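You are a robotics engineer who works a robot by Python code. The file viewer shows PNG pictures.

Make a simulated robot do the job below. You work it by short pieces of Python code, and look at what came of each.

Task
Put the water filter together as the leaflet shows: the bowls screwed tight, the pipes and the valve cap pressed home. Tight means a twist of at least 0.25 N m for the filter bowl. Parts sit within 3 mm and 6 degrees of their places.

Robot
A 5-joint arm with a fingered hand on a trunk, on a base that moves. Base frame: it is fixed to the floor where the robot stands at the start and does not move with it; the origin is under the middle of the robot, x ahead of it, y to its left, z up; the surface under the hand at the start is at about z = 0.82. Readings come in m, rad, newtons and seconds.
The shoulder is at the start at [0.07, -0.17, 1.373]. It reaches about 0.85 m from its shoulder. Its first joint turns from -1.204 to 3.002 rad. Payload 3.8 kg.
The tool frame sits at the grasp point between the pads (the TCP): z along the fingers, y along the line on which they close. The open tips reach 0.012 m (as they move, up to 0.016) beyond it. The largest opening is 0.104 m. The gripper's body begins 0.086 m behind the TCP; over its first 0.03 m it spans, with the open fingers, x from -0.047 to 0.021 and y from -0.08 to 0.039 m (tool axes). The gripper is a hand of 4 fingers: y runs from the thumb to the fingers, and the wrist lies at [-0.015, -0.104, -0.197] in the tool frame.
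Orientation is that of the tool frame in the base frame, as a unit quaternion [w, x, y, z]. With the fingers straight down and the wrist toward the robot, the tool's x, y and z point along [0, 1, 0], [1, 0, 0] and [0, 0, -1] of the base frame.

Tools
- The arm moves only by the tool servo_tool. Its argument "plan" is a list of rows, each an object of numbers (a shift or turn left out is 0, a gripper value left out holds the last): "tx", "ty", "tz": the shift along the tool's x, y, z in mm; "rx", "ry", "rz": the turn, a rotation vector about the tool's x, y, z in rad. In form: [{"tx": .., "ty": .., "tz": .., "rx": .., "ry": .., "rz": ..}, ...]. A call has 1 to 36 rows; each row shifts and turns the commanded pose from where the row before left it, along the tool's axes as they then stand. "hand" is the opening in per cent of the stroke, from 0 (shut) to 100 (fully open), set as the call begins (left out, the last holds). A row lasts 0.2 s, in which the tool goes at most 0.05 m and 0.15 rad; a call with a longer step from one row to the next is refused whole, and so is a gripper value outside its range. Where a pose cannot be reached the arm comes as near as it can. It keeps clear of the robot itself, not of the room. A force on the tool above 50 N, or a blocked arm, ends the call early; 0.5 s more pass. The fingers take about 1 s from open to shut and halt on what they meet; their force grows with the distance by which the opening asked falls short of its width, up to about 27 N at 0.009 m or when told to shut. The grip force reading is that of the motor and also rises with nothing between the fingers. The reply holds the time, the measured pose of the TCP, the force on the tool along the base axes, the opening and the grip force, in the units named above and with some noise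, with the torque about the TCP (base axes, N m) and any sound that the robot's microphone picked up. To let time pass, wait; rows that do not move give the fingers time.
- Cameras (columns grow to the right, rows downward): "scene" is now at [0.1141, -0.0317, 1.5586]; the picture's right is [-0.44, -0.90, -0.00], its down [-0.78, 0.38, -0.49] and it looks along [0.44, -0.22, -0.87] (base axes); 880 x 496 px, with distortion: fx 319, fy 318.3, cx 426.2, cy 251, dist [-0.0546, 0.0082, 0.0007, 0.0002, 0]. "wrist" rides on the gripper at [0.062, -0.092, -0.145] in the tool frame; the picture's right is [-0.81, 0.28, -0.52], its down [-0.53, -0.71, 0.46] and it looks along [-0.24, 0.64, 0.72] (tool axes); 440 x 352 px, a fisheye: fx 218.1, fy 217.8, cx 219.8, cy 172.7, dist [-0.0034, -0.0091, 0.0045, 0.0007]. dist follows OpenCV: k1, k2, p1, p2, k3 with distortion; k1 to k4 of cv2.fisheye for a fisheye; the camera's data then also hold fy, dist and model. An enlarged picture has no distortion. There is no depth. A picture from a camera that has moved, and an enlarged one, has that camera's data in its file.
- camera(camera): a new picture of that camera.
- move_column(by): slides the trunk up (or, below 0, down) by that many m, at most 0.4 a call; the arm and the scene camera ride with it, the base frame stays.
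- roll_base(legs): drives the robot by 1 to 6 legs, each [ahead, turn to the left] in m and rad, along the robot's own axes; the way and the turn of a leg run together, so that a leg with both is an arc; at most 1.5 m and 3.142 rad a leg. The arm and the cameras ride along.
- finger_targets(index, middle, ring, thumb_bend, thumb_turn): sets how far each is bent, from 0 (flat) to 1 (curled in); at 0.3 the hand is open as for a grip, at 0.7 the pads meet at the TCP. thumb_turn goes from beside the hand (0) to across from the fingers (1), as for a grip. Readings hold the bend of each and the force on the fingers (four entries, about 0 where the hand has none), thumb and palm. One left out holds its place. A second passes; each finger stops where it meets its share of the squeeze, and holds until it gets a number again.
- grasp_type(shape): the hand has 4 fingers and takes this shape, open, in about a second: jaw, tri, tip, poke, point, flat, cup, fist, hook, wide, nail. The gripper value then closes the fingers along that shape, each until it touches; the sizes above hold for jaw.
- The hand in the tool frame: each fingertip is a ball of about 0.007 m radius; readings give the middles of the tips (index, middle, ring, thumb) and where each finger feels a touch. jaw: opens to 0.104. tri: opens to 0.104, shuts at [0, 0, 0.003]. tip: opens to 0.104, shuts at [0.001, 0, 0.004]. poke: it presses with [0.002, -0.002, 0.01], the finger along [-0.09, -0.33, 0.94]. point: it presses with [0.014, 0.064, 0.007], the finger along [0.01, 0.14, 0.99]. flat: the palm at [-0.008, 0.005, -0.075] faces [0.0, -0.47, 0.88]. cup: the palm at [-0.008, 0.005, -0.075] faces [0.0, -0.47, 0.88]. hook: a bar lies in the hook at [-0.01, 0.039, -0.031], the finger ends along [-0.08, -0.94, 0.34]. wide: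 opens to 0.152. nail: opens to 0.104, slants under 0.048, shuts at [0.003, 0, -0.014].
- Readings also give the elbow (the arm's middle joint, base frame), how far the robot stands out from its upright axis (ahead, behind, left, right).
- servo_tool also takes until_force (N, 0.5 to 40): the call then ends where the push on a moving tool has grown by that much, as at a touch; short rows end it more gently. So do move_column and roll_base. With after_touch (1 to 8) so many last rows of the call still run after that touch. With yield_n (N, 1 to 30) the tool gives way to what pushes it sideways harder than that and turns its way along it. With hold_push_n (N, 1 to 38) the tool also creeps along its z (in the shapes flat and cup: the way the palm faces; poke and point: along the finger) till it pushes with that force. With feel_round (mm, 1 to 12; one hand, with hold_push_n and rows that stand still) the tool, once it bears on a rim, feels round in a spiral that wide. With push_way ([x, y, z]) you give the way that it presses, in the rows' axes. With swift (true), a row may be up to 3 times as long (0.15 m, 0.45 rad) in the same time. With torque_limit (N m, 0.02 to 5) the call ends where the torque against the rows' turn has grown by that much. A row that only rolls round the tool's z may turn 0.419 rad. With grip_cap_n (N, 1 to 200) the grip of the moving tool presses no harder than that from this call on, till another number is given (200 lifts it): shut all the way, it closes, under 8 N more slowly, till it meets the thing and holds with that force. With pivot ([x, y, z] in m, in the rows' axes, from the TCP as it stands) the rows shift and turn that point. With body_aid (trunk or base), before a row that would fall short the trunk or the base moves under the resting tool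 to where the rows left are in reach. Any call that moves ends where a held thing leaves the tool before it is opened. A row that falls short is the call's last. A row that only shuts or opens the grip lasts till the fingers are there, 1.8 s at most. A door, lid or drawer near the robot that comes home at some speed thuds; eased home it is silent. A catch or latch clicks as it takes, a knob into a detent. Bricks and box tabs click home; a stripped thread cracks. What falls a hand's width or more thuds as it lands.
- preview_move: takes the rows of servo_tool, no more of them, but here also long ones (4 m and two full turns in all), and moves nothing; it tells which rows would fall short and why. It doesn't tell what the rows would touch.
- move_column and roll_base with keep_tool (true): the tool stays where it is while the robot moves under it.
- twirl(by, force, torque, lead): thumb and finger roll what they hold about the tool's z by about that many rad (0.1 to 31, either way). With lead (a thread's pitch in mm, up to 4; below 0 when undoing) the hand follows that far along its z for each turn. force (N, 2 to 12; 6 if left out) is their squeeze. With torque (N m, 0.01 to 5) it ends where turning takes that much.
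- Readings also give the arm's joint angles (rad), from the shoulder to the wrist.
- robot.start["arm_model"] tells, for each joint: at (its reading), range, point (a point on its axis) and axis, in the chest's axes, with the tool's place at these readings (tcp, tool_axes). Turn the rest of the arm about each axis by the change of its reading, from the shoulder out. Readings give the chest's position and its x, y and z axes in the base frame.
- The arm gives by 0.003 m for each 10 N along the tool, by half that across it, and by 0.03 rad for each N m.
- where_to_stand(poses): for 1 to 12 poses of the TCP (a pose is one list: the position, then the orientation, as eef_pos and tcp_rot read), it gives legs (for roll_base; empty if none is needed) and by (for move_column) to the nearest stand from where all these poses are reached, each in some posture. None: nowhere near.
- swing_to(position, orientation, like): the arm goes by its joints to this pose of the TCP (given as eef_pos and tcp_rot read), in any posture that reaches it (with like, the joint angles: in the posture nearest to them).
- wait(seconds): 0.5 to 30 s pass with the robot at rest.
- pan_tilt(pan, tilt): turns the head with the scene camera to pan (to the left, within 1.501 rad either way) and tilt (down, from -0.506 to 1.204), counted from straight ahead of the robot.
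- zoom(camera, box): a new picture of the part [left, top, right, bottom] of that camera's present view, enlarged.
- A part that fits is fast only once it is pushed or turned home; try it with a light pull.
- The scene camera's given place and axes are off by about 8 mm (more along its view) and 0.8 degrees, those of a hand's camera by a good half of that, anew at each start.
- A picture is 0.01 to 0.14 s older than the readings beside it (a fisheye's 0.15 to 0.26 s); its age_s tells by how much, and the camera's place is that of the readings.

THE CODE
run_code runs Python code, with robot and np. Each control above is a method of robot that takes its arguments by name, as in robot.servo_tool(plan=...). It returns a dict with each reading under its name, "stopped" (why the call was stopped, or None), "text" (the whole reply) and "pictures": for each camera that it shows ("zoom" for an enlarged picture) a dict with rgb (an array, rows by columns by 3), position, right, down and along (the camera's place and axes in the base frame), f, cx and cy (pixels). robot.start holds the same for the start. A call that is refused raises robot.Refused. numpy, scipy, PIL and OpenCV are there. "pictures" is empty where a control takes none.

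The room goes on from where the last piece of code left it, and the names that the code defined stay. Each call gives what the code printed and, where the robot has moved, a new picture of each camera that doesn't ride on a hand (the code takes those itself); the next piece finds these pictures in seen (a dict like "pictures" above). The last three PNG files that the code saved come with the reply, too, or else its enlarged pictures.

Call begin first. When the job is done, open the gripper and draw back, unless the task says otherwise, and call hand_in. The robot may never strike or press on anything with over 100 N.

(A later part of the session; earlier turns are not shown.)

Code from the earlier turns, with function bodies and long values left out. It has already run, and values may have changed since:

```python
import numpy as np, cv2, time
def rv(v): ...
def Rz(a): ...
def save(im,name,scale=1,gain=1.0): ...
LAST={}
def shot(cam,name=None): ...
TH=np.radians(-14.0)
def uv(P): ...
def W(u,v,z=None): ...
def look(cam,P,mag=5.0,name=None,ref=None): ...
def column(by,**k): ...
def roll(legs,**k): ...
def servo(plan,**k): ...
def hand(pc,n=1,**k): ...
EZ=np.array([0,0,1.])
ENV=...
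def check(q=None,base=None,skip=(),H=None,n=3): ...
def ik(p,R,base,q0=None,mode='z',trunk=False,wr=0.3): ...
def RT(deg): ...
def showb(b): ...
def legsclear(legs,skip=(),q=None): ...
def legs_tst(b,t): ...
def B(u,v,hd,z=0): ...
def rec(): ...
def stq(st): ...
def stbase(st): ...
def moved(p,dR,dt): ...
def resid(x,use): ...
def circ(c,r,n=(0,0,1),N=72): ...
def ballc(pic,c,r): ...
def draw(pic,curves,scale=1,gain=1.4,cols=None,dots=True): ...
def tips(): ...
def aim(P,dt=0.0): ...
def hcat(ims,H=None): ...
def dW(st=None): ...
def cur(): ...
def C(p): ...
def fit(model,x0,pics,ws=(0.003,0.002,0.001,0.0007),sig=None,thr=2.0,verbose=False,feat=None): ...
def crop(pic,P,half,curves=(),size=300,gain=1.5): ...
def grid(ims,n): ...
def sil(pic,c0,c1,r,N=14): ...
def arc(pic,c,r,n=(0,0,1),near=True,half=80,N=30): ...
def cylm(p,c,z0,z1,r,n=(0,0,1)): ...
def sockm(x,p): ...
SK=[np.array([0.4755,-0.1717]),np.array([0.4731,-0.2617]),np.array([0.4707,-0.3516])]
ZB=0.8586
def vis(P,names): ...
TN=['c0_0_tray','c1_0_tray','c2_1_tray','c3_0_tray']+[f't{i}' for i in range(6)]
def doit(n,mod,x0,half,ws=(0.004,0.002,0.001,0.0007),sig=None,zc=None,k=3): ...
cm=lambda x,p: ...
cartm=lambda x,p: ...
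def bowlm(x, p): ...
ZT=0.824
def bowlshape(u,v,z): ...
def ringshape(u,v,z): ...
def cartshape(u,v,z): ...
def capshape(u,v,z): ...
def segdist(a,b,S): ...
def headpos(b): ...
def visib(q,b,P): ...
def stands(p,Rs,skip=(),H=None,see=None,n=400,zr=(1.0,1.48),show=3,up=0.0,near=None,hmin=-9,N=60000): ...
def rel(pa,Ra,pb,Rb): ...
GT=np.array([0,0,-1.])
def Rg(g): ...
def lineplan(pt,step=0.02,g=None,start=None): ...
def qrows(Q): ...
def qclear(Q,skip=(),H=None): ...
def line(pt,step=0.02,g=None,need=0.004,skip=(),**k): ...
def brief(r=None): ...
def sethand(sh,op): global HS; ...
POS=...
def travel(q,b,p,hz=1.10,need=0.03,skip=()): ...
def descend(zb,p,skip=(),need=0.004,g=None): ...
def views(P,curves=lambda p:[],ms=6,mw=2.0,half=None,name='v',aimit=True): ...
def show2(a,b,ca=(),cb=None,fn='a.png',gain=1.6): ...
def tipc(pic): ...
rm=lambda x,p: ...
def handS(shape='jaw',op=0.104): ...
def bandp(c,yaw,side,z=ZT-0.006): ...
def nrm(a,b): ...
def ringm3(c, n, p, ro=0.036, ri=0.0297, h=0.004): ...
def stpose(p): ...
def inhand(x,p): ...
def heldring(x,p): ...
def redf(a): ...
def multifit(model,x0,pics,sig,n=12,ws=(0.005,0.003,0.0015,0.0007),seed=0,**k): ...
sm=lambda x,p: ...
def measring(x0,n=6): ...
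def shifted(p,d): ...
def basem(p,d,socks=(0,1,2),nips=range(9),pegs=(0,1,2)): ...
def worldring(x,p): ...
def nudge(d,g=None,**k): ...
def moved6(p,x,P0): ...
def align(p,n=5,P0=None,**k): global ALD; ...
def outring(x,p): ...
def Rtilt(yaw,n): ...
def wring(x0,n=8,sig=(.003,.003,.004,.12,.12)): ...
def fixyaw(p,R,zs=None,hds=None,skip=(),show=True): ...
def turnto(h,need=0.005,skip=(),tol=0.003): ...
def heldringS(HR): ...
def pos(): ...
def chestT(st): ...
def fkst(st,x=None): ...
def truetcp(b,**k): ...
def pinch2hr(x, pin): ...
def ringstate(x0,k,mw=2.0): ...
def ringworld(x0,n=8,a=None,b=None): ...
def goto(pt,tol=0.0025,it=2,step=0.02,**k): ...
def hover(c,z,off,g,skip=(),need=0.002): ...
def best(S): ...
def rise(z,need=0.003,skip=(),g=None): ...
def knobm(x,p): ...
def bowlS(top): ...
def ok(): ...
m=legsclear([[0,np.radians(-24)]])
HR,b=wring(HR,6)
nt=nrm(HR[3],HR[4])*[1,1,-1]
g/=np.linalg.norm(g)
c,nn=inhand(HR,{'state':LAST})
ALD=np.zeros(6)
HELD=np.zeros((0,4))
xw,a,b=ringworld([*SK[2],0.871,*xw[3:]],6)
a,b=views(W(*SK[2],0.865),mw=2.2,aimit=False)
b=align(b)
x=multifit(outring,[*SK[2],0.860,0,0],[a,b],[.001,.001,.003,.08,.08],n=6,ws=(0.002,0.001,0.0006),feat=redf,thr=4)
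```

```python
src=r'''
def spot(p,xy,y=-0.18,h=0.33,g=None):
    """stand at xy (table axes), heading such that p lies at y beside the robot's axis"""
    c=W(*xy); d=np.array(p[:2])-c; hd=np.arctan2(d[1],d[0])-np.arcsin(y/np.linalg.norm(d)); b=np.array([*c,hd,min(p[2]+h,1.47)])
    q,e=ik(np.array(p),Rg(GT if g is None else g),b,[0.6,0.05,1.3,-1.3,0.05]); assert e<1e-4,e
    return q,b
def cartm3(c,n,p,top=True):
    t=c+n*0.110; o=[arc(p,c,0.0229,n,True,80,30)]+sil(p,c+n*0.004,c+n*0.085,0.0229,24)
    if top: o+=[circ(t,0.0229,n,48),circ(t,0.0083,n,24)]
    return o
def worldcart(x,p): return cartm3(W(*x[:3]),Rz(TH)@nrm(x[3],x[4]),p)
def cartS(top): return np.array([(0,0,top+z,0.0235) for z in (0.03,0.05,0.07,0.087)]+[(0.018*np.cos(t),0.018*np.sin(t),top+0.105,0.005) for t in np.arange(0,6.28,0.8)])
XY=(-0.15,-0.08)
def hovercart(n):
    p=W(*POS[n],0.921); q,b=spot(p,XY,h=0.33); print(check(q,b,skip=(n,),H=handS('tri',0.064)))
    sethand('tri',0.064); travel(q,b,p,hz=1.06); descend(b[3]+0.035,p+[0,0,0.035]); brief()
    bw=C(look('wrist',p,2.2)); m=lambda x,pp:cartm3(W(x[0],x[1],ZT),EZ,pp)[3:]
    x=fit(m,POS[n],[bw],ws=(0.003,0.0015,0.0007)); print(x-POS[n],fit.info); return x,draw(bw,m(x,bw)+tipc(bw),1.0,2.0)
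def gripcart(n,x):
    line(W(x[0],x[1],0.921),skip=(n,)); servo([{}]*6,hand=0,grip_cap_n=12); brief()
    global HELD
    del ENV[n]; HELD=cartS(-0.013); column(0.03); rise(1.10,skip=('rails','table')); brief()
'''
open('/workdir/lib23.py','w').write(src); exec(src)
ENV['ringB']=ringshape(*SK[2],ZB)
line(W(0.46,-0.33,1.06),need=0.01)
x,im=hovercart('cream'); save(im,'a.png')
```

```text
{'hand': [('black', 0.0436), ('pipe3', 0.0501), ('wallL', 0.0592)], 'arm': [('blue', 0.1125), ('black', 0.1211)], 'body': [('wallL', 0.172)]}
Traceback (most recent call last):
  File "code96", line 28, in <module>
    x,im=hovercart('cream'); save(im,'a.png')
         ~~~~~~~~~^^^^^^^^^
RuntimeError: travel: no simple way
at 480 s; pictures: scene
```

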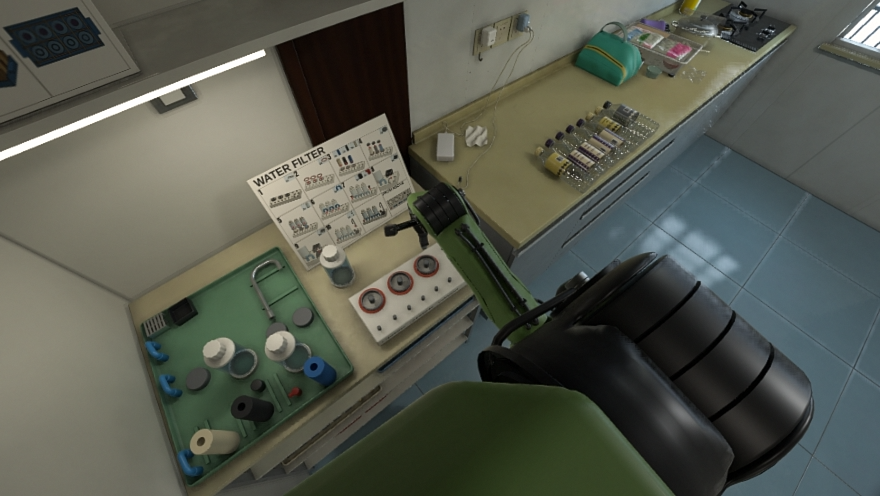

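```python
roll([[-0.06,0]])
x,im=hovercart('cream'); save(im,'a.png')
```

```text
{'hand': [('black', 0.0436), ('pipe3', 0.0501), ('wallL', 0.0592)], 'arm': [('blue', 0.1125), ('black', 0.1211)], 'body': [('wallL', 0.172)]}
stop: None | uvz [0.4011 0.2768 0.9556] zT [-0.001 -0.004 -1.   ] yaw 44.7 F [0.3, -0.2, 0.3] T [0.0, -0.01, -0.02] op 0.0647 g 0.2 ff [0.0, 0.1, 0.1, 0.0, 0.1] q [ 0.57  0.05  1.61 -1.54  0.06] u -0.151 v -0.080 hd 48.9 z 1.287
[0.0011 0.0013] inl 0.78 med 0.14mm
at 494 s; pictures: scene, a.png
```

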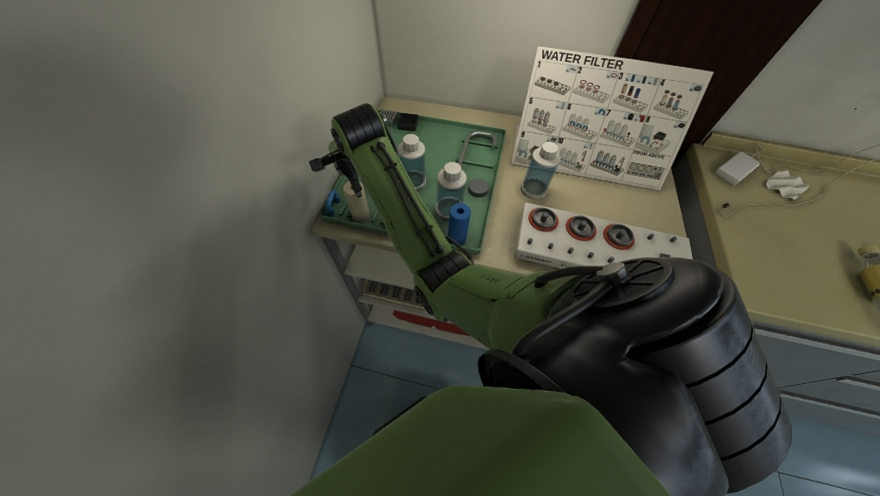

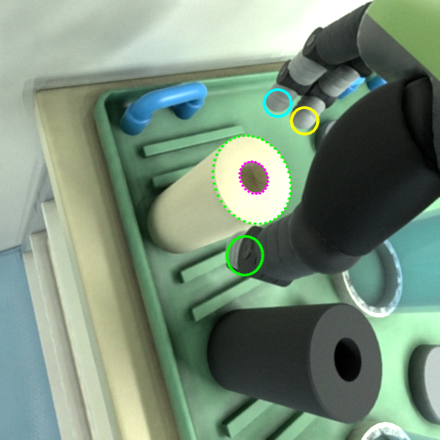

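```python
src=r'''
def cartworld(x0,n=4):
    a,b=views(W(x0[0],x0[1],x0[2]+0.045),ms=5,mw=1.9,aimit=False); b=align(b)
    x=multifit(worldcart,x0,[a,b],[.0015,.0015,.001,.01,.01],n=n,ws=(0.003,0.0015,0.0006)); print(align.info,'| cart',x,fit.info); return x,a,b
def overcart(k):
    p=W(*SK[k],0.888+0.097); q,b=spot(p,XY,h=0.28)
    travel(q,b,p,hz=1.10,need=0.025); aim(W(*SK[k],0.92)); descend(b[3],p,need=0.003); brief()
    global ALD; ALD=np.zeros(6)
    P=pos(); return cartworld([P[0],P[1],P[2]-0.097,0,0])
def settilt(n,piv):
    """turn the hand so that the held axis n (table axes) stands upright, about the point piv"""
    p,R=cur(); g=R.T@W(*nrm(*n)); off=R.T@(W(*piv)-p); hover(piv[:2],piv[2],off,g,need=None)
'''
open('/workdir/lib24.py','w').write(src); exec(src)
gripcart('cream',x)
xc,a,b=overcart(0)
show2(a,b,worldcart(xc,a),worldcart(xc,b),gain=1.3)
```

```text
stop: None | uvz [0.3997 0.2799 0.9215] zT [-0.003  0.003 -1.   ] yaw 44.5 F [-0.11, 0.05, 0.12] T [0.01, -0.03, 0.0] op 0.0361 g 10.9 ff [3.8, 5.2, 0.0, 0.1, 8.6] q [ 0.53  0.04  1.54 -1.43  0.07] u -0.151 v -0.080 hd 48.9 z 1.287
    touch [[0.0058, 0.0188, 0.0039], [-0.0077, 0.0201, 0.0035], None, [-0.0003, -0.0233, 0.0033]]
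stop: None | uvz [0.4006 0.2815 1.1001] zT [-0.005  0.005 -1.   ] yaw 44.7 F [0.9, -0.3, 0.1] T [0.04, -0.01, 0.0] op 0.0369 g 11.7 ff [4.4, 6.0, 0.0, 0.1, 10.6] q [ 0.53  0.04  1.54 -1.43  0.07] u -0.150 v -0.081 hd 48.9 z 1.466
    touch [[0.0066, 0.0192, 0.0031], [-0.0081, 0.02, 0.0042], None, [0.0001, -0.0227, 0.0034]]
stop: None | uvz [ 0.474  -0.1727  0.9853] zT [ 0.  0. -1.] yaw 3.4 F [-0.3, 0.6, 0.1] T [0.05, -0.03, -0.04] op 0.0371 g 11.7 ff [4.7, 6.2, 0.0, 0.0, 10.6] q [ 0.59  0.05  1.78 -1.72  0.07] u -0.150 v -0.080 hd 8.2 z 1.267
    touch [[0.0064, 0.0187, 0.0028], [-0.0086, 0.02, 0.0037], None, [0.0, -0.0225, 0.0034]]
d [-0.8 -0.7  2.2] r [13.   6.4 -6. ] inl 0.14 med 0.67mm | cart [ 0.4767 -0.1754  0.8873 -0.0079 -0.0048] inl 0.38 med 0.24mm
at 513 s; pictures: scene, a.png
```

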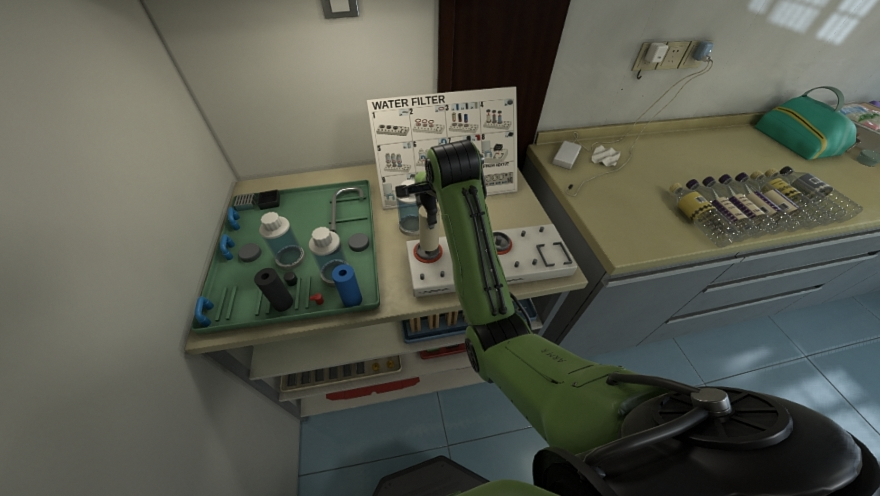

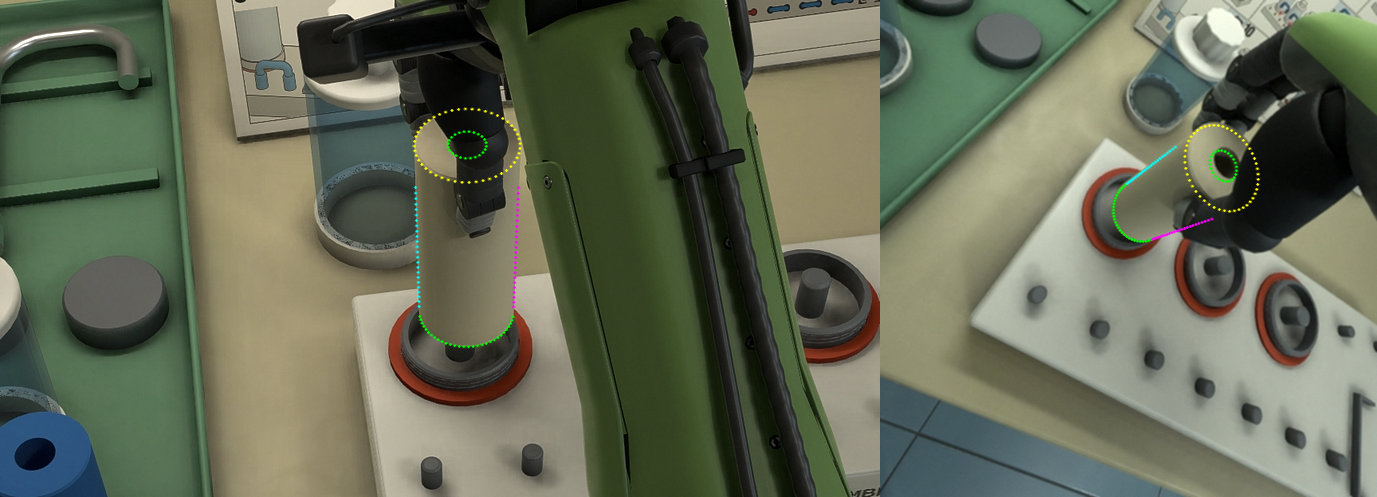

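```python
d=fit(lambda x,q:basem(q,W(x[0],x[1],0),socks=(),pegs=()),[0,0],[a],ws=(0.003,0.001,0.0006)); print('scene: base shift',-d*1000,fit.info)
src=r'''
def align(p,n=4,P0=None,**k):
    global ALD
    P0=stpose(p)[0] if P0 is None else P0
    k.setdefault('socks',()); k.setdefault('pegs',PEGS)
    cs=basem(p,np.zeros(3),**k)
    def mod(x,q):
        dR=rv(x[3:]); return [(c-P0-x[:3])@dR+P0 for c in cs]
    best=None; rg=np.random.default_rng(0)
    for i in range(n):
        x0=[ALD,np.zeros(6)][i] if i<2 else np.r_[rg.standard_normal(3)*0.0015,0,0,0]
        d=fit(mod,x0,[p],ws=(0.004,0.002,0.0012,0.0006),sig=[.001]*3+[.004]*3); s=float(fit.info.split()[1])
        if best is None or s>best[0]: best=(s,d,fit.info)
    ALD=best[1]; align.info='d %s r %s %s'%((uv(ALD[:3])*1000).round(1),(uv(ALD[3:])*1000).round(1),best[2]); return moved6(p,ALD,P0)
PEGS=(1,2)
'''
open('/workdir/lib25.py','w').write(src); exec(src)
b0=C('v_w'); ALD=np.zeros(6); b=align(b0); print(align.info)
save(hcat([draw(b0,basem(b0,np.zeros(3)),1.6,1.3),draw(b,basem(b,np.zeros(3)),1.6,1.3)]),'a.png')
```

```text
scene: base shift [-0.1186 -0.0448] inl 0.50 med 0.04mm
d [-2.2 -1.3 -1.8] r [ 1.8  5.5 -2.7] inl 0.80 med 0.16mm
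at 513 s; pictures: a.png
```

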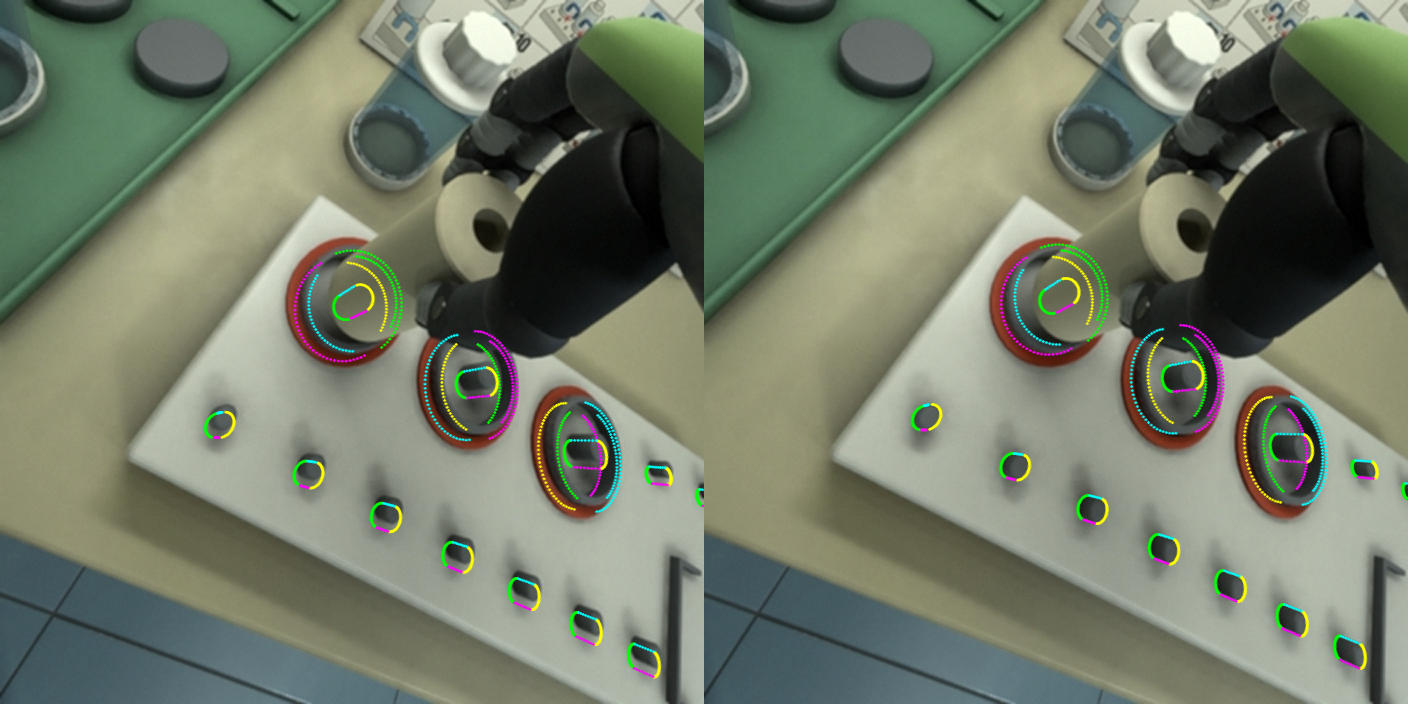

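```python
xc=multifit(worldcart,[0.474,-0.174,0.887,0,0],[a,b],[.0015,.0015,.001,.01,.01],n=5,ws=(0.003,0.0015,0.0006)); print(xc,fit.info)
if np.hypot(*xc[3:])>0.012: settilt(xc[3:],xc[:3])
nudge([*(SK[0]-xc[:2]),-0.002])
xc,a,b=cartworld([*SK[0],xc[2]-0.002,0,0])
if np.linalg.norm(SK[0]-xc[:2])>0.0005: nudge([*(SK[0]-xc[:2]),0])
z0=pos()[2]
nudge([0,0,-0.031],step=0.004,until_force=4); brief(); print('bottom at',xc[2]+pos()[2]-z0)
```

```text
[ 0.4735 -0.1747  0.8877  0.0114 -0.0096] inl 0.48 med 0.19mm
d [ 0.7 -2.2  0.3] r [ 2.1  3.2 -3.2] inl 0.84 med 0.16mm | cart [ 0.4749 -0.1722  0.8892 -0.0094  0.0024] inl 0.51 med 0.16mm
stop: stopped in row 8: the force on the tool changed by as much as was asked; the commanded pose now lies on the row's line, as far along as the tool got | uvz [ 0.4763 -0.1688  0.954 ] zT [ 0.009 -0.011 -1.   ] yaw 5.1 F [-0.2, -0.8, 0.7] T [0.0, 0.0, 0.0] op 0.037 g 12.2 ff [4.8, 6.4, 0.0, 0.0, 10.7] q [ 0.54  0.04  1.74 -1.63  0.04] u -0.150 v -0.080 hd 8.2 z 1.267
    touch [[0.0072, 0.0185, 0.0037], [-0.0084, 0.0204, 0.0041], None, [0.0006, -0.0226, 0.0036]]
    stopped in row 8 the force on the tool changed by as much as was asked; the commanded pose now lies on the row's line, as far along as the tool got
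bottom at 0.8598210789916512
at 518 s; pictures: scene, 708_zoom.png, 710_zoom.png
```

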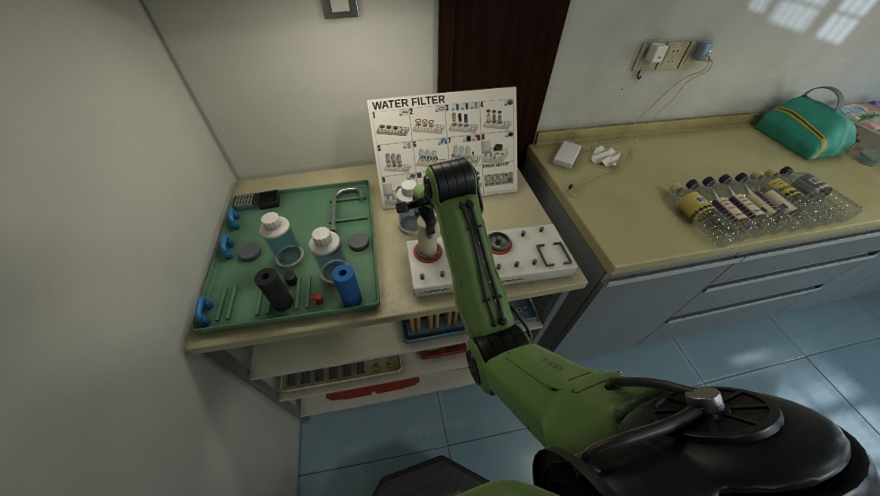

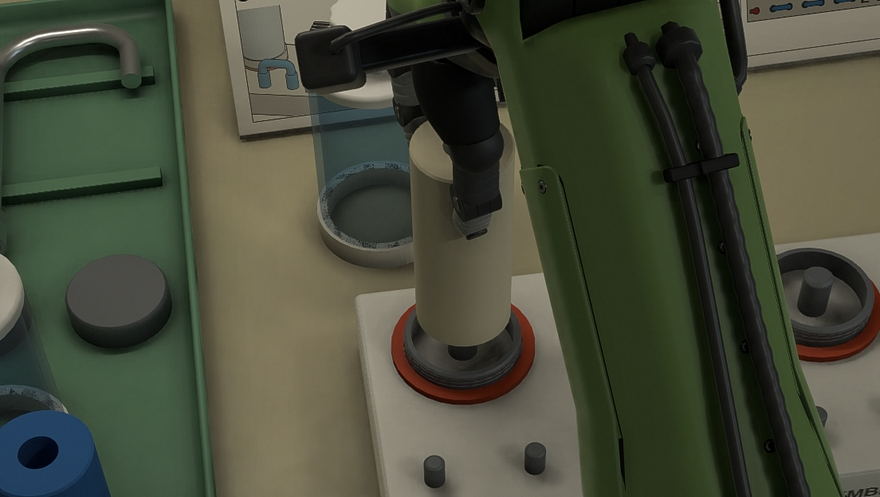

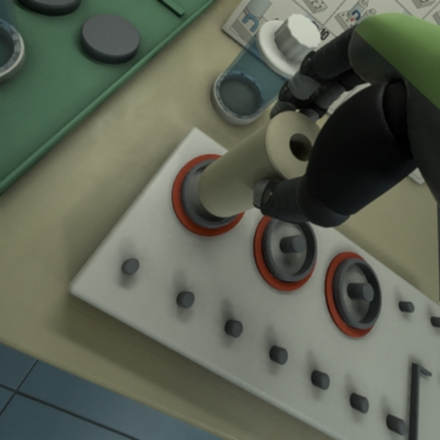

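```python
def release(n,shp,op=64,up=0.05):
    global HELD
    hand(op,4); HELD=np.zeros((0,4)); column(up); ENV[n]=shp
release('cream',cartshape(*SK[0],ZB)); rise(1.08)
x,im=hovercart('black')
assert float(fit.info.split()[1])>0.4
gripcart('black',x)
xc,a,b=overcart(1)
show2(a,b,worldcart(xc,a),worldcart(xc,b),gain=1.8)
```

```text
{'hand': [('bowl2', 0.0458), ('valve', 0.0646), ('bowl3', 0.0678)], 'arm': [('blue', 0.0993), ('bowl3', 0.1319)], 'body': [('wallL', 0.172)]}
stop: None | uvz [0.4123 0.1837 0.9555] zT [ 0.002 -0.001 -1.   ] yaw 37.5 F [0.2, -0.3, -1.0] T [-0.01, 0.01, 0.03] op 0.0637 g 0.0 ff [0.0, 0.0, 0.0, 0.0, 0.1] q [ 0.48  0.05  1.77 -1.6   0.07] u -0.150 v -0.079 hd 41.9 z 1.288
[-0.0005  0.0006] inl 0.53 med 0.30mm
stop: None | uvz [0.4135 0.1869 0.9204] zT [-0.003  0.003 -1.   ] yaw 37.6 F [0.21, 0.03, 0.12] T [-0.01, 0.03, 0.0] op 0.0366 g 12.2 ff [5.6, 5.9, 0.1, 0.0, 11.4] q [ 0.43  0.04  1.7  -1.5   0.07] u -0.150 v -0.079 hd 41.9 z 1.288
    touch [[0.006, 0.0191, 0.0049], [-0.0085, 0.0196, 0.0043], None, [-0.0005, -0.0241, 0.0033]]
stop: None | uvz [0.4131 0.1863 1.0991] zT [-0.006  0.002 -1.   ] yaw 37.6 F [-0.3, -0.3, -2.4] T [0.01, 0.01, 0.03] op 0.0367 g 11.8 ff [5.2, 5.9, 0.1, 0.1, 11.5] q [ 0.43  0.04  1.71 -1.5   0.07] u -0.149 v -0.080 hd 41.9 z 1.466
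    touch [[0.0065, 0.0191, 0.0045], [-0.0092, 0.0208, 0.0046], None, [-0.001, -0.0233, 0.0034]]
stop: None | uvz [ 0.4752 -0.2634  0.9861] zT [-0.     0.006 -1.   ] yaw -5.4 F [-0.1, 0.4, -1.5] T [-0.02, -0.01, 0.0] op 0.0364 g 12.3 ff [5.1, 5.8, 0.0, 0.0, 11.2] q [ 0.63  0.05  1.69 -1.67  0.08] u -0.150 v -0.079 hd -0.1 z 1.272
    touch [[0.0071, 0.02, 0.0032], [-0.0092, 0.0203, 0.0047], None, [0.0004, -0.0229, 0.003]]
d [-1.  -1.4 -0.3] r [-0.6  4.5 -1.3] inl 0.71 med 0.18mm | cart [ 0.4727 -0.2638  0.8923 -0.0215 -0.0052] inl 0.53 med 0.21mm
at 548 s; pictures: scene, a.png
```

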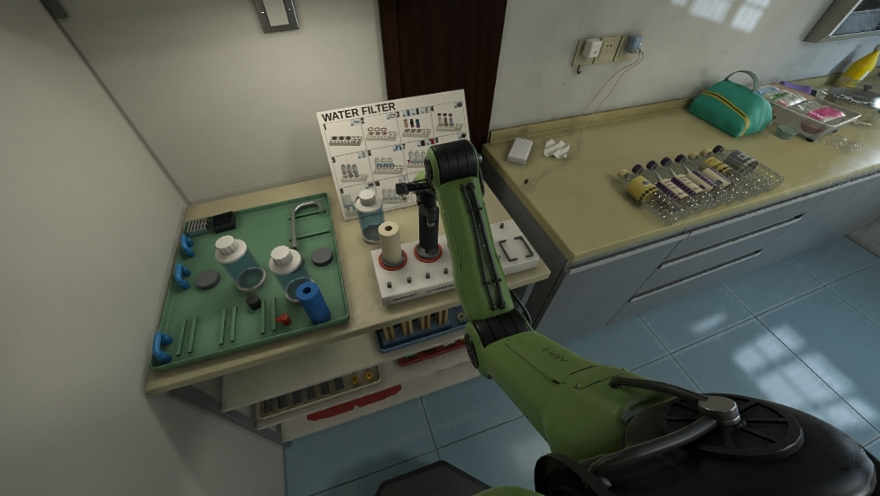

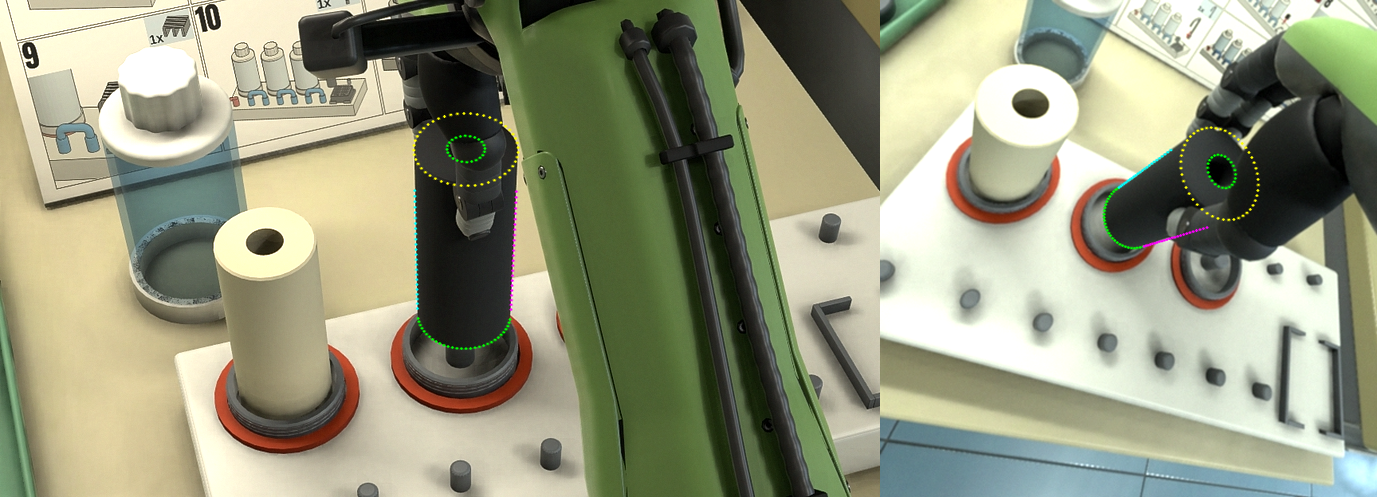

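```python
src=r'''
def cartworld(x0,n=4,L=0.096):
    a,b=views(W(x0[0],x0[1],x0[2]+0.045),ms=5,mw=1.9,aimit=False); b=align(b); z=stpose(b)[0][2]+ALD[2]*0.5-L
    m=lambda x,p:worldcart([x[0],x[1],z,x[2],x[3]],p)
    x=multifit(m,[x0[0],x0[1],x0[3],x0[4]],[a,b],[.0015,.0015,.01,.01],n=n,ws=(0.003,0.0015,0.0006)); x=np.r_[x[:2],z,x[2:]]
    print(align.info,'| cart',x,fit.info); return x,a,b
def insertcart(k,xc):
    if np.hypot(*xc[3:])>0.02: settilt(xc[3:],xc[:3]); xc,a,b=cartworld([*xc[:3],0,0])
    nudge([*(SK[k]-xc[:2]),0.886-xc[2]])
    xc,a,b=cartworld([*SK[k],0.886,*xc[3:]])
    if np.linalg.norm(SK[k]-xc[:2])>0.0005: nudge([*(SK[k]-xc[:2]),0])
    z0=pos()[2]
    nudge([0,0,-0.031],step=0.004,until_force=4); brief(); zb=xc[2]+pos()[2]-z0; print('bottom at',zb); return zb
'''
open('/workdir/lib26.py','w').write(src); exec(src)
xc,a,b=cartworld(xc)
zb=insertcart(1,xc)
assert zb<0.862
release('black',cartshape(*SK[1],ZB)); rise(1.08); PEGS=(2,)
x,im=hovercart('blue'); save(im,'a.png')
```

```text
d [-1.2 -1.5  0.1] r [ 0.6  2.7 -1.4] inl 0.72 med 0.19mm | cart [ 0.4733 -0.264   0.8901 -0.0132 -0.0084] inl 0.49 med 0.25mm
d [ 0.3 -1.2  0.2] r [ 1.5  4.4 -4.2] inl 0.73 med 0.19mm | cart [ 0.4731 -0.2616  0.8864 -0.0037 -0.0088] inl 0.55 med 0.19mm
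stop: stopped in row 8: the force on the tool changed by as much as was asked; the commanded pose now lies on the row's line, as far along as the tool got | uvz [ 0.4743 -0.2595  0.9558] zT [ 0.003  0.003 -1.   ] yaw -4.8 F [-0.5, -0.2, 0.3] T [0.0, 0.0, -0.01] op 0.0357 g 12.4 ff [4.9, 6.4, 0.0, 0.1, 11.7] q [ 0.57  0.04  1.66 -1.59  0.07] u -0.151 v -0.078 hd -0.1 z 1.272
    touch [[0.0069, 0.0192, 0.0051], [-0.0092, 0.0194, 0.0042], None, [-0.0007, -0.0237, 0.0021]]
    stopped in row 8 the force on the tool changed by as much as was asked; the commanded pose now lies on the row's line, as far along as the tool got
bottom at 0.8598941143527877
{'hand': [('bowl3', -0.0042), ('elbow', 0.0739), ('trayrim', 0.0741)], 'arm': [('fbase', 0.1683), ('bowl3', 0.1706)], 'body': [('wallL', 0.172)]}
stop: None | uvz [0.3933 0.0224 0.9561] zT [ 0.  0. -1.] yaw 24.6 F [-0.4, -0.6, 0.1] T [0.02, -0.02, -0.02] op 0.0644 g 0.0 ff [0.0, 0.1, 0.1, 0.1, 0.1] q [ 0.3   0.06  2.06 -1.72  0.09] u -0.150 v -0.080 hd 29.5 z 1.289
[-0.0008  0.0023] inl 0.35 med 0.40mm
at 565 s; pictures: scene, a.png
```

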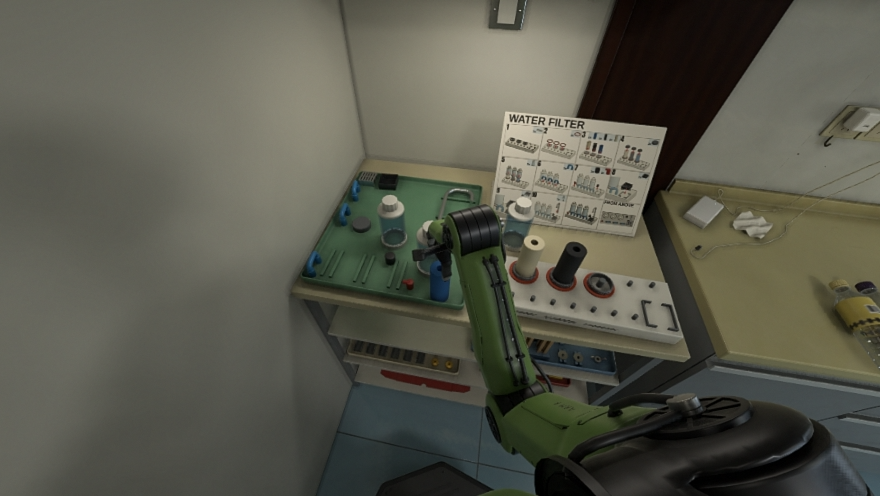

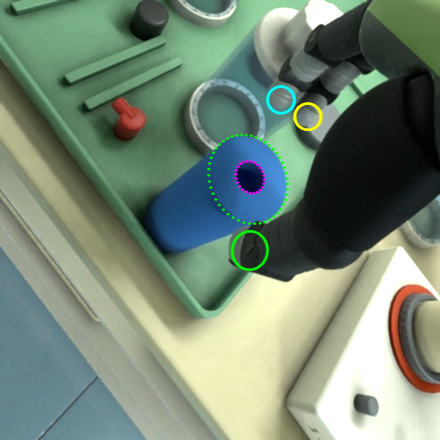

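```python
x=np.array(POS['blue'])+[-0.0012,0.0008]
sethand('tri',0.052); brief()
line(W(x[0],x[1],0.923),skip=('blue',),need=0.0,until_force=3,step=0.006); brief(); print(check(skip=('blue',)))
assert not LAST['stopped']
servo([{}]*6,hand=0,grip_cap_n=12); brief(); HS=handS('tri',0.04)
del ENV['blue']; HELD=cartS(-0.011); column(0.03); rise(1.10,need=0.0); brief()
xc,a,b=overcart(2)
show2(a,b,worldcart(xc,a),worldcart(xc,b),gain=1.5)
```

```text
stop: None | uvz [0.3932 0.0225 0.9561] zT [ 0.  0. -1.] yaw 24.6 F [-0.02, 0.01, -0.19] T [-0.02, 0.01, 0.0] op 0.0516 g 0.0 ff [0.0, 0.0, 0.0, 0.0, 0.0] q [ 0.3   0.06  2.06 -1.72  0.09] u -0.150 v -0.080 hd 29.5 z 1.289
Traceback (most recent call last):
  File "code103", line 4, in <module>
    line(W(x[0],x[1],0.923),skip=('blue',),need=0.0,until_force=3,step=0.006); brief(); print(check(skip=('blue',)))
    ~~~~^^^^^^^^^^^^^^^^^^^^^^^^^^^^^^^^^^^^^^^^^^^^^^^^^^^^^^^^^^^^^^^^^^^^^
RuntimeError: line too close (-0.0002, ('hand', 'bowl3', 5))
at 566 s; pictures: scene
```

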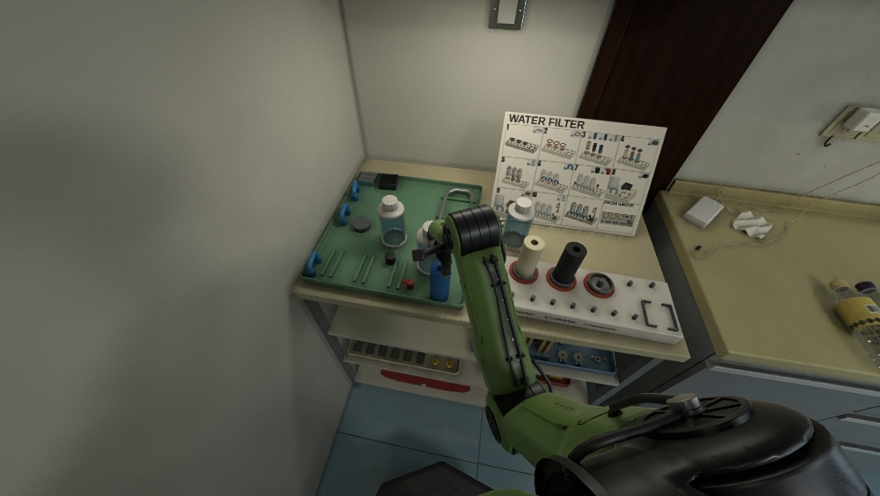

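```python
line(W(x[0],x[1],0.925),skip=('blue',),need=-0.0005,until_force=2.5,step=0.006); brief(); print(check(skip=('blue',)))
assert not LAST['stopped']
servo([{}]*6,hand=0,grip_cap_n=12); brief(); HS=handS('tri',0.04); Lb=pos()[2]-0.825
del ENV['blue']; HELD=cartS(-0.009); column(0.03); rise(1.105,need=0.0); brief()
p=W(*SK[2],0.888+Lb); q,bb=spot(p,XY,h=0.28)
travel(q,bb,p,hz=1.105,need=0.025); aim(W(*SK[2],0.92)); descend(bb[3],p,need=0.003); brief()
ALD=np.zeros(6); PEGS=(); P=pos(); xc,a,b=cartworld([P[0],P[1],P[2]-Lb,0,0],L=Lb)
show2(a,b,worldcart(xc,a),worldcart(xc,b),gain=1.5)
```

```text
stop: None | uvz [0.3907 0.0243 0.9242] zT [-0.003 -0.001 -1.   ] yaw 25.1 F [-0.6, -0.5, -0.1] T [0.03, -0.02, -0.02] op 0.0516 g 0.0 ff [0.0, 0.1, 0.1, 0.0, 0.0] q [ 0.24  0.05  2.01 -1.62  0.08] u -0.150 v -0.079 hd 29.5 z 1.289
{'hand': [('bowl3', -0.0003), ('elbow', 0.0763), ('trayrim', 0.0794)], 'arm': [('bowl3', 0.173), ('fbase', 0.1898)], 'body': [('wallL', 0.1715)]}
stop: None | uvz [0.3909 0.0242 0.9243] zT [ 0.  0. -1.] yaw 25.1 F [-0.01, -0.26, 0.08] T [-0.01, 0.03, -0.01] op 0.0377 g 11.6 ff [5.6, 6.1, 0.0, 0.1, 11.7] q [ 0.24  0.05  2.01 -1.61  0.08] u -0.150 v -0.080 hd 29.5 z 1.289
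    touch [[0.0073, 0.0211, 0.0043], [-0.0084, 0.0223, 0.004], None, [0.0001, -0.022, 0.003]]
stop: None | uvz [0.3911 0.024  1.1049] zT [-0.001 -0.002 -1.   ] yaw 25.1 F [0.1, 0.5, -1.1] T [0.0, 0.0, 0.0] op 0.0377 g 11.8 ff [5.6, 6.1, 0.1, 0.1, 11.7] q [ 0.25  0.05  2.02 -1.63  0.08] u -0.151 v -0.080 hd 29.5 z 1.466
    touch [[0.0072, 0.0207, 0.0038], [-0.0078, 0.0217, 0.0041], None, [0.001, -0.0222, 0.0026]]
stop: None | uvz [ 0.4707 -0.3499  0.9865] zT [ 0.001  0.001 -1.   ] yaw -12.4 F [0.4, 0.0, -1.2] T [-0.02, 0.03, -0.06] op 0.0372 g 11.9 ff [5.5, 5.9, 0.0, 0.1, 11.3] q [ 0.7   0.04  1.55 -1.6   0.06] u -0.151 v -0.081 hd -8.2 z 1.273
    touch [[0.0074, 0.0212, 0.0041], [-0.0083, 0.0217, 0.004], None, [-0.0003, -0.0218, 0.0029]]
d [ 0.4 -2.3 -0.8] r [-1.7  2.7 -2.2] inl 0.68 med 0.14mm | cart [ 0.4723 -0.3525  0.8868 -0.0084 -0.006 ] inl 0.45 med 0.28mm
at 584 s; pictures: scene, a.png
```

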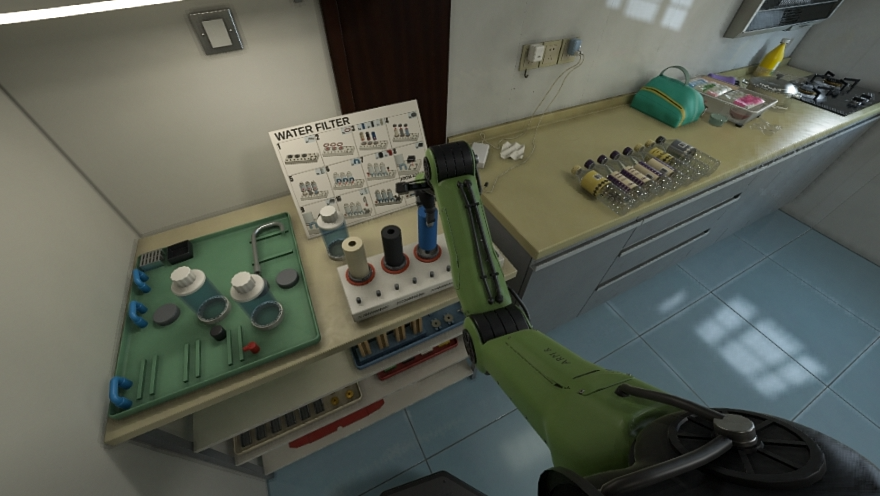

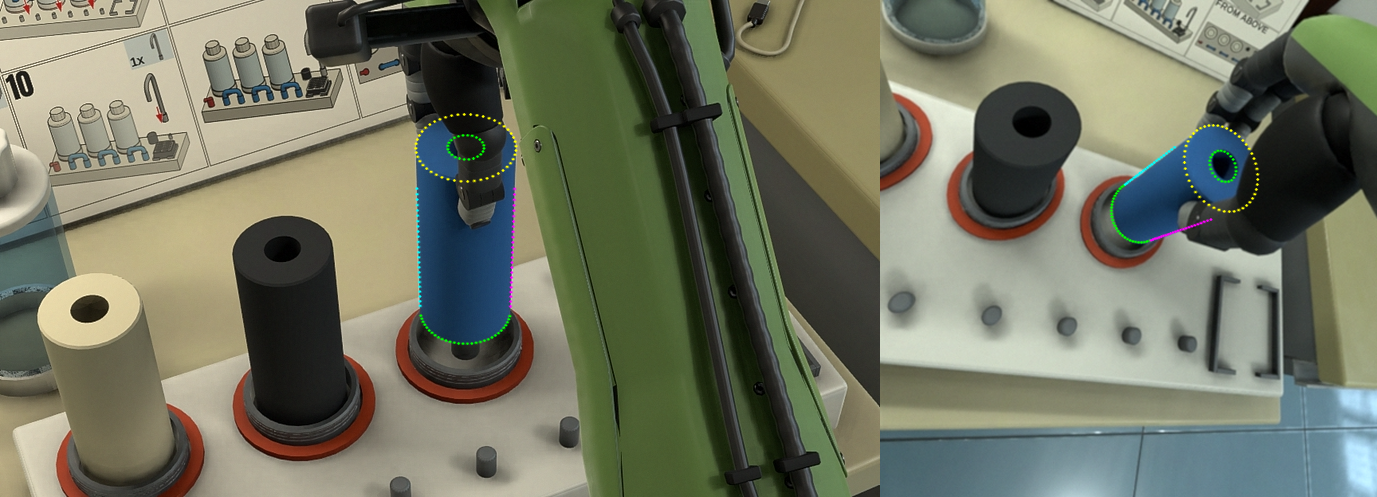

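```python
nudge([*(SK[2]-xc[:2]),0]); xc,a,b=cartworld([*SK[2],*xc[2:]],L=Lb)
if np.linalg.norm(SK[2]-xc[:2])>0.0005: nudge([*(SK[2]-xc[:2]),0])
z0=pos()[2]; nudge([0,0,-0.032],step=0.004,until_force=4); brief(); zb=xc[2]+pos()[2]-z0; print('bottom at',zb)
assert zb<0.862
release('blue',cartshape(*SK[2],ZB),op=62); rise(1.08); line(W(0.44,-0.47,1.10),need=0.02)
aim(W(0.5,-0.1,0.88)); ref=shot('scene')
a=C(look('scene',W(*SK[1],0.92),4,'carts',ref)); CT=[]
for k in range(3):
    m=lambda x,p:[circ(W(x[0],x[1],ZB+0.110),0.0229),circ(W(x[0],x[1],ZB+0.110),0.0083,N=24)]
    x=fit(m,SK[k],[a],ws=(0.002,0.001,0.0006)); print('top',k,(x-SK[k])*1000,fit.info); CT.append(x)
c3=C(look('scene',W(*POS['cap3'],0.83),6,'cap3',ref)); c1=C(look('scene',W(*POS['cap1'],0.83),6,'cap1',ref))
ims=[]
for n,nm in (('cap3',['cap3']),('cap1',['cap1'])):
    ps=vis(W(*POS[n],0.83),TN+nm)
    capm=lambda x,p:cylm(p,W(x[0],x[1]),x[2],x[3],x[4])+[arc(p,W(x[0],x[1],x[3]),x[5])]
    x=multifit(capm,[*POS[n],0.824,0.840,0.0265,0.026],ps,[.001,.001,.001,.002,.0005,.0005],n=5,ws=(0.002,0.001,0.0006)); print(n,x,fit.info)
    ims.append(crop(ps[-1],W(*POS[n],0.832),0.04,[],400,2.5))
save(hcat(ims),'a.png')
```

```text
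d [ 0.2 -1.4 -0.6] r [-1.5  3.5 -1.6] inl 0.66 med 0.15mm | cart [ 0.471  -0.3523  0.8874 -0.0056 -0.0044] inl 0.51 med 0.25mm
stop: stopped in row 9: the force on the tool changed by as much as was asked; the commanded pose now lies on the row's line, as far along as the tool got | uvz [ 0.4688 -0.3487  0.958 ] zT [ 0.001  0.001 -1.   ] yaw -12.4 F [0.1, 0.1, 1.4] T [0.02, 0.0, 0.01] op 0.0376 g 12.7 ff [5.6, 6.0, 0.1, 0.0, 11.4] q [ 0.65  0.04  1.53 -1.53  0.06] u -0.152 v -0.080 hd -8.2 z 1.273
    touch [[0.0069, 0.0209, 0.0038], [-0.0078, 0.0224, 0.0034], None, [0.0, -0.0222, 0.0028]]
    stopped in row 9 the force on the tool changed by as much as was asked; the commanded pose now lies on the row's line, as far along as the tool got
bottom at 0.85762397813618
top 0 [0.1581 0.1755] inl 0.65 med 0.17mm
top 1 [0.1843 0.1919] inl 0.74 med 0.18mm
top 2 [-1.735   0.8793] inl 0.76 med 0.13mm
cap3 [ 0.5643 -0.0003  0.8224  0.8413  0.0257  0.0259] inl 0.68 med 0.24mm
cap1 [0.5825 0.2879 0.8253 0.8393 0.0274 0.0253] inl 0.62 med 0.24mm
at 595 s; pictures: scene, a.png
```

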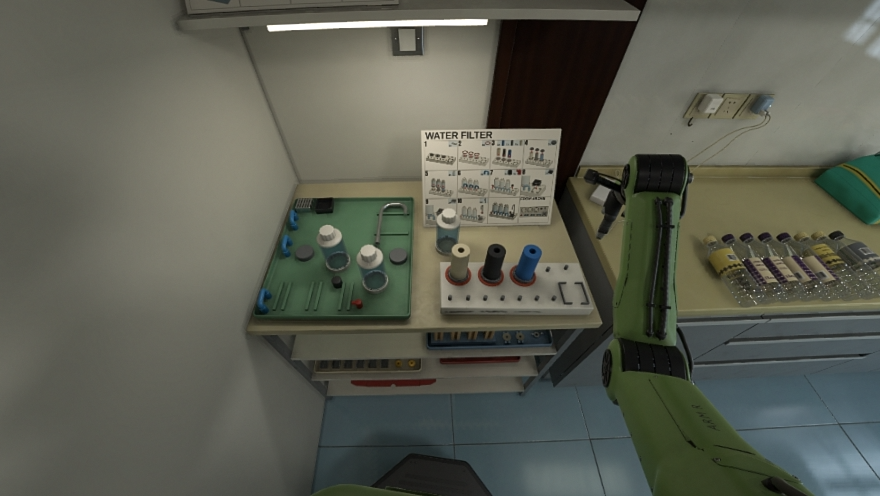

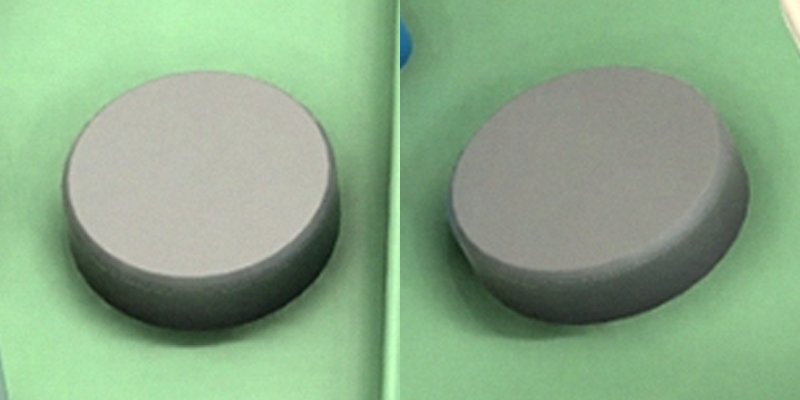

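```python
POS['cap1']=(0.5822,0.2878); POS['cap3']=(0.5643,-0.0002)
Hc=handS('tri',0.063)
for n,ys in (('cap1',(5,15,25)),('cap3',(20,30,40,50)),('cap2',(55,65,75))):
    print(n)
    for y in ys: stands(W(*POS[n],0.8385),[RT(y)],skip=(n,'table'),H=Hc,show=2,n=300,hmin=0.001,zr=(1.1,1.42))
```

```text
cap1
yaw 5 ('bowl2', 0.0222) sc 2.64 [ 0.73  0.7   0.68 -1.13  0.93] u -0.134 v -0.151 hd 81.3 z 1.240 ('bowl2', 0.05) vis 0.000
yaw 5 ('bowl2', 0.0222) sc 2.64 [ 0.49  0.64  0.94 -1.17  1.06] u -0.090 v -0.118 hd 78.9 z 1.299 ('bowl2', 0.05) vis 0.000
yaw 15 ('bowl2', 0.0141) sc 2.24 [ 0.85  0.49  0.63 -0.96  0.55] u -0.173 v -0.056 hd 62.6 z 1.250 ('bowl2', 0.0366) vis 0.000
yaw 15 ('bowl2', 0.0141) sc 2.24 [ 0.73  0.7   0.68 -1.13  0.93] u -0.047 v -0.268 hd 91.3 z 1.240 ('bowl2', 0.0366) vis 0.000
yaw 25 ('pipe2', 0.006) sc 1.86 [ 0.85  0.49  0.63 -0.96  0.55] u -0.102 v -0.182 hd 72.6 z 1.250 ('bowl2', 0.024) vis 0.000
yaw 25 ('pipe2', 0.006) sc 1.86 [ 0.86  0.37  0.71 -1.    0.4 ] u -0.132 v -0.103 hd 60.1 z 1.239 ('bowl2', 0.024) vis 0.000
cap3
yaw 20 ('bowl3', 0.0058) sc 2.64 [ 0.58  0.23  0.84 -0.82  0.33] u -0.134 v -0.203 hd 42.5 z 1.362 ('bowl3', 0.0516) vis 0.000
yaw 20 ('bowl3', 0.0058) sc 2.64 [ 0.67  0.1   0.59 -0.62  0.13] u -0.132 v -0.129 hd 29.5 z 1.394 ('bowl3', 0.0516) vis 0.000
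yaw 30 ('trayrim', 0.012) sc 2.61 [ 0.67  0.1   0.59 -0.62  0.13] u -0.099 v -0.248 hd 39.5 z 1.394 ('cream', 0.0491) vis 0.000
yaw 30 ('trayrim', 0.012) sc 2.61 [ 0.69 -0.02  0.65 -0.7  -0.03] u -0.104 v -0.198 hd 27.9 z 1.371 ('cream', 0.0491) vis 0.000
yaw 40 ('trayrim', 0.0065) sc 2.31 [ 0.66 -0.06  0.61 -0.63 -0.08] u -0.046 v -0.284 hd 34.1 z 1.398 ('cream', 0.0396) vis 0.000
yaw 40 ('trayrim', 0.0065) sc 2.26 [ 0.67  0.1   0.59 -0.62  0.13] u -0.046 v -0.360 hd 49.5 z 1.394 ('cream', 0.0375) vis 0.000
yaw 50 ('trayrim', 0.0019) sc 1.89 [ 0.67 -0.03  0.59 -0.62 -0.04] u 0.013 v -0.399 hd 46.8 z 1.398 ('cream', 0.0327) vis 0.000
yaw 50 ('trayrim', 0.0019) sc 1.87 [ 0.75 -0.07  0.54 -0.66 -0.09] u -0.007 v -0.400 hd 43.2 z 1.366 ('cream', 0.0308) vis 0.000
cap2
yaw 55 hand ('bowl3', -0.0028)
yaw 65 none ('cap3', 0.0039)
yaw 75 hand ('cap3', 0.0002)
at 595 s; pictures: none, as the robot has not moved
```

```python
src=r'''
def hoverknob(n,xy,z0=ZT,sh='tri',op=0.058,h=0.33,zt=0.142):
    p=W(*POS[n],z0+zt); q,b=spot(p,xy,h=h); print(check(q,b,skip=(n,),H=handS(sh,op)))
    sethand(sh,op); travel(q,b,p,hz=max(1.06,cur()[0][2]*0)); descend(b[3]+0.03,p+[0,0,0.03]); brief()
    bw=C(look('wrist',p,2.2)); m=lambda x,pp:knobm([x[0],x[1],z0+0.001],pp)
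    x=fit(m,POS[n],[bw],ws=(0.003,0.0015,0.0007)); print('knob',(x-POS[n])*1000,fit.info); return x,draw(bw,m(x,bw)+tipc(bw),1.0,1.3)
'''
open('/workdir/lib27.py','w').write(src); exec(src)
XY=(-0.11,-0.08)
x,im=hoverknob('bowl3',XY); assert np.linalg.norm(x-POS['bowl3'])<0.004
line(W(x[0],x[1],0.966),skip=('bowl3',)); servo([{}]*6,hand=0,grip_cap_n=14); brief()
del ENV['bowl3']; HELD=bowlS(-0.007); column(0.03); rise(1.16,need=0.002,skip=('table',)); brief()
p=W(0.605,-0.255,0.9615); q,bb=spot(p,XY,h=0.28); print(q,showb(bb))
travel(q,bb,p,hz=1.16,need=0.025); descend(bb[3]+0.012,p+[0,0,0.012],need=0.005); column(-0.02,until_force=3); brief()
assert abs(pos()[2]-0.9615)<0.003
POS['bowl3']=tuple(pos()[:2]); release('bowl3',bowlshape(*POS['bowl3'],0.8195),op=56,up=0.06); rise(1.08)
```

```text
{'hand': [('bowl2', 0.0582), ('cap2', 0.1168), ('elbow', 0.1189)], 'arm': [('fbase', 0.1578), ('cream', 0.1646)], 'body': [('table', 0.148)]}
stop: None | uvz [0.4764 0.0607 0.9963] zT [ 0.001  0.002 -1.   ] yaw 26.8 F [0.0, -0.9, -0.3] T [0.01, -0.01, 0.02] op 0.0575 g 0.0 ff [0.1, 0.0, 0.0, 0.1, 0.0] q [ 0.43  0.04  1.86 -1.64  0.07] u -0.108 v -0.084 hd 30.9 z 1.329
knob [0.1342 1.1569] inl 0.24 med 0.53mm
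stop: None | uvz [0.476  0.0631 0.9667] zT [-0.002  0.001 -1.   ] yaw 27.2 F [-0.13, 0.1, 0.06] T [0.01, 0.03, -0.01] op 0.0302 g 12.4 ff [4.5, 6.2, 0.0, 0.1, 11.4] q [ 0.38  0.04  1.8  -1.54  0.06] u -0.107 v -0.084 hd 30.9 z 1.329
    touch [[0.0067, 0.0157, 0.0041], [-0.008, 0.017, 0.0036], None, [-0.0004, -0.0226, 0.003]]
stop: None | uvz [0.4761 0.0633 1.1595] zT [-0.002  0.001 -1.   ] yaw 27.2 F [0.1, 0.4, -1.2] T [0.0, 0.04, 0.03] op 0.0304 g 13.2 ff [5.9, 9.2, 0.1, 0.1, 14.1] q [ 0.47  0.04  1.88 -1.7   0.06] u -0.108 v -0.083 hd 30.9 z 1.470
    touch [[0.007, 0.0162, 0.0045], [-0.0076, 0.0167, 0.0045], None, [-0.001, -0.0222, 0.0033]]
[ 0.8658  0.0403  1.2219 -1.4429  0.0437] u -0.110 v -0.080 hd 0.4 z 1.241
stop: the force on the tool changed by as much as was asked; the commanded pose is now the measured one | uvz [ 0.6035 -0.2552  0.9618] zT [ 0.002 -0.001 -1.   ] yaw -2.7 F [-0.1, -0.4, -0.5] T [0.02, 0.02, -0.05] op 0.0285 g 14.0 ff [6.1, 9.0, 0.1, 0.1, 13.5] q [ 0.86  0.04  1.24 -1.46  0.04] u -0.108 v -0.083 hd 0.6 z 1.242
    touch [[0.0055, 0.0165, 0.0039], [-0.0067, 0.017, 0.0038], None, [-0.0005, -0.0223, 0.0043]]
at 627 s; pictures: scene, 813_zoom.png
```

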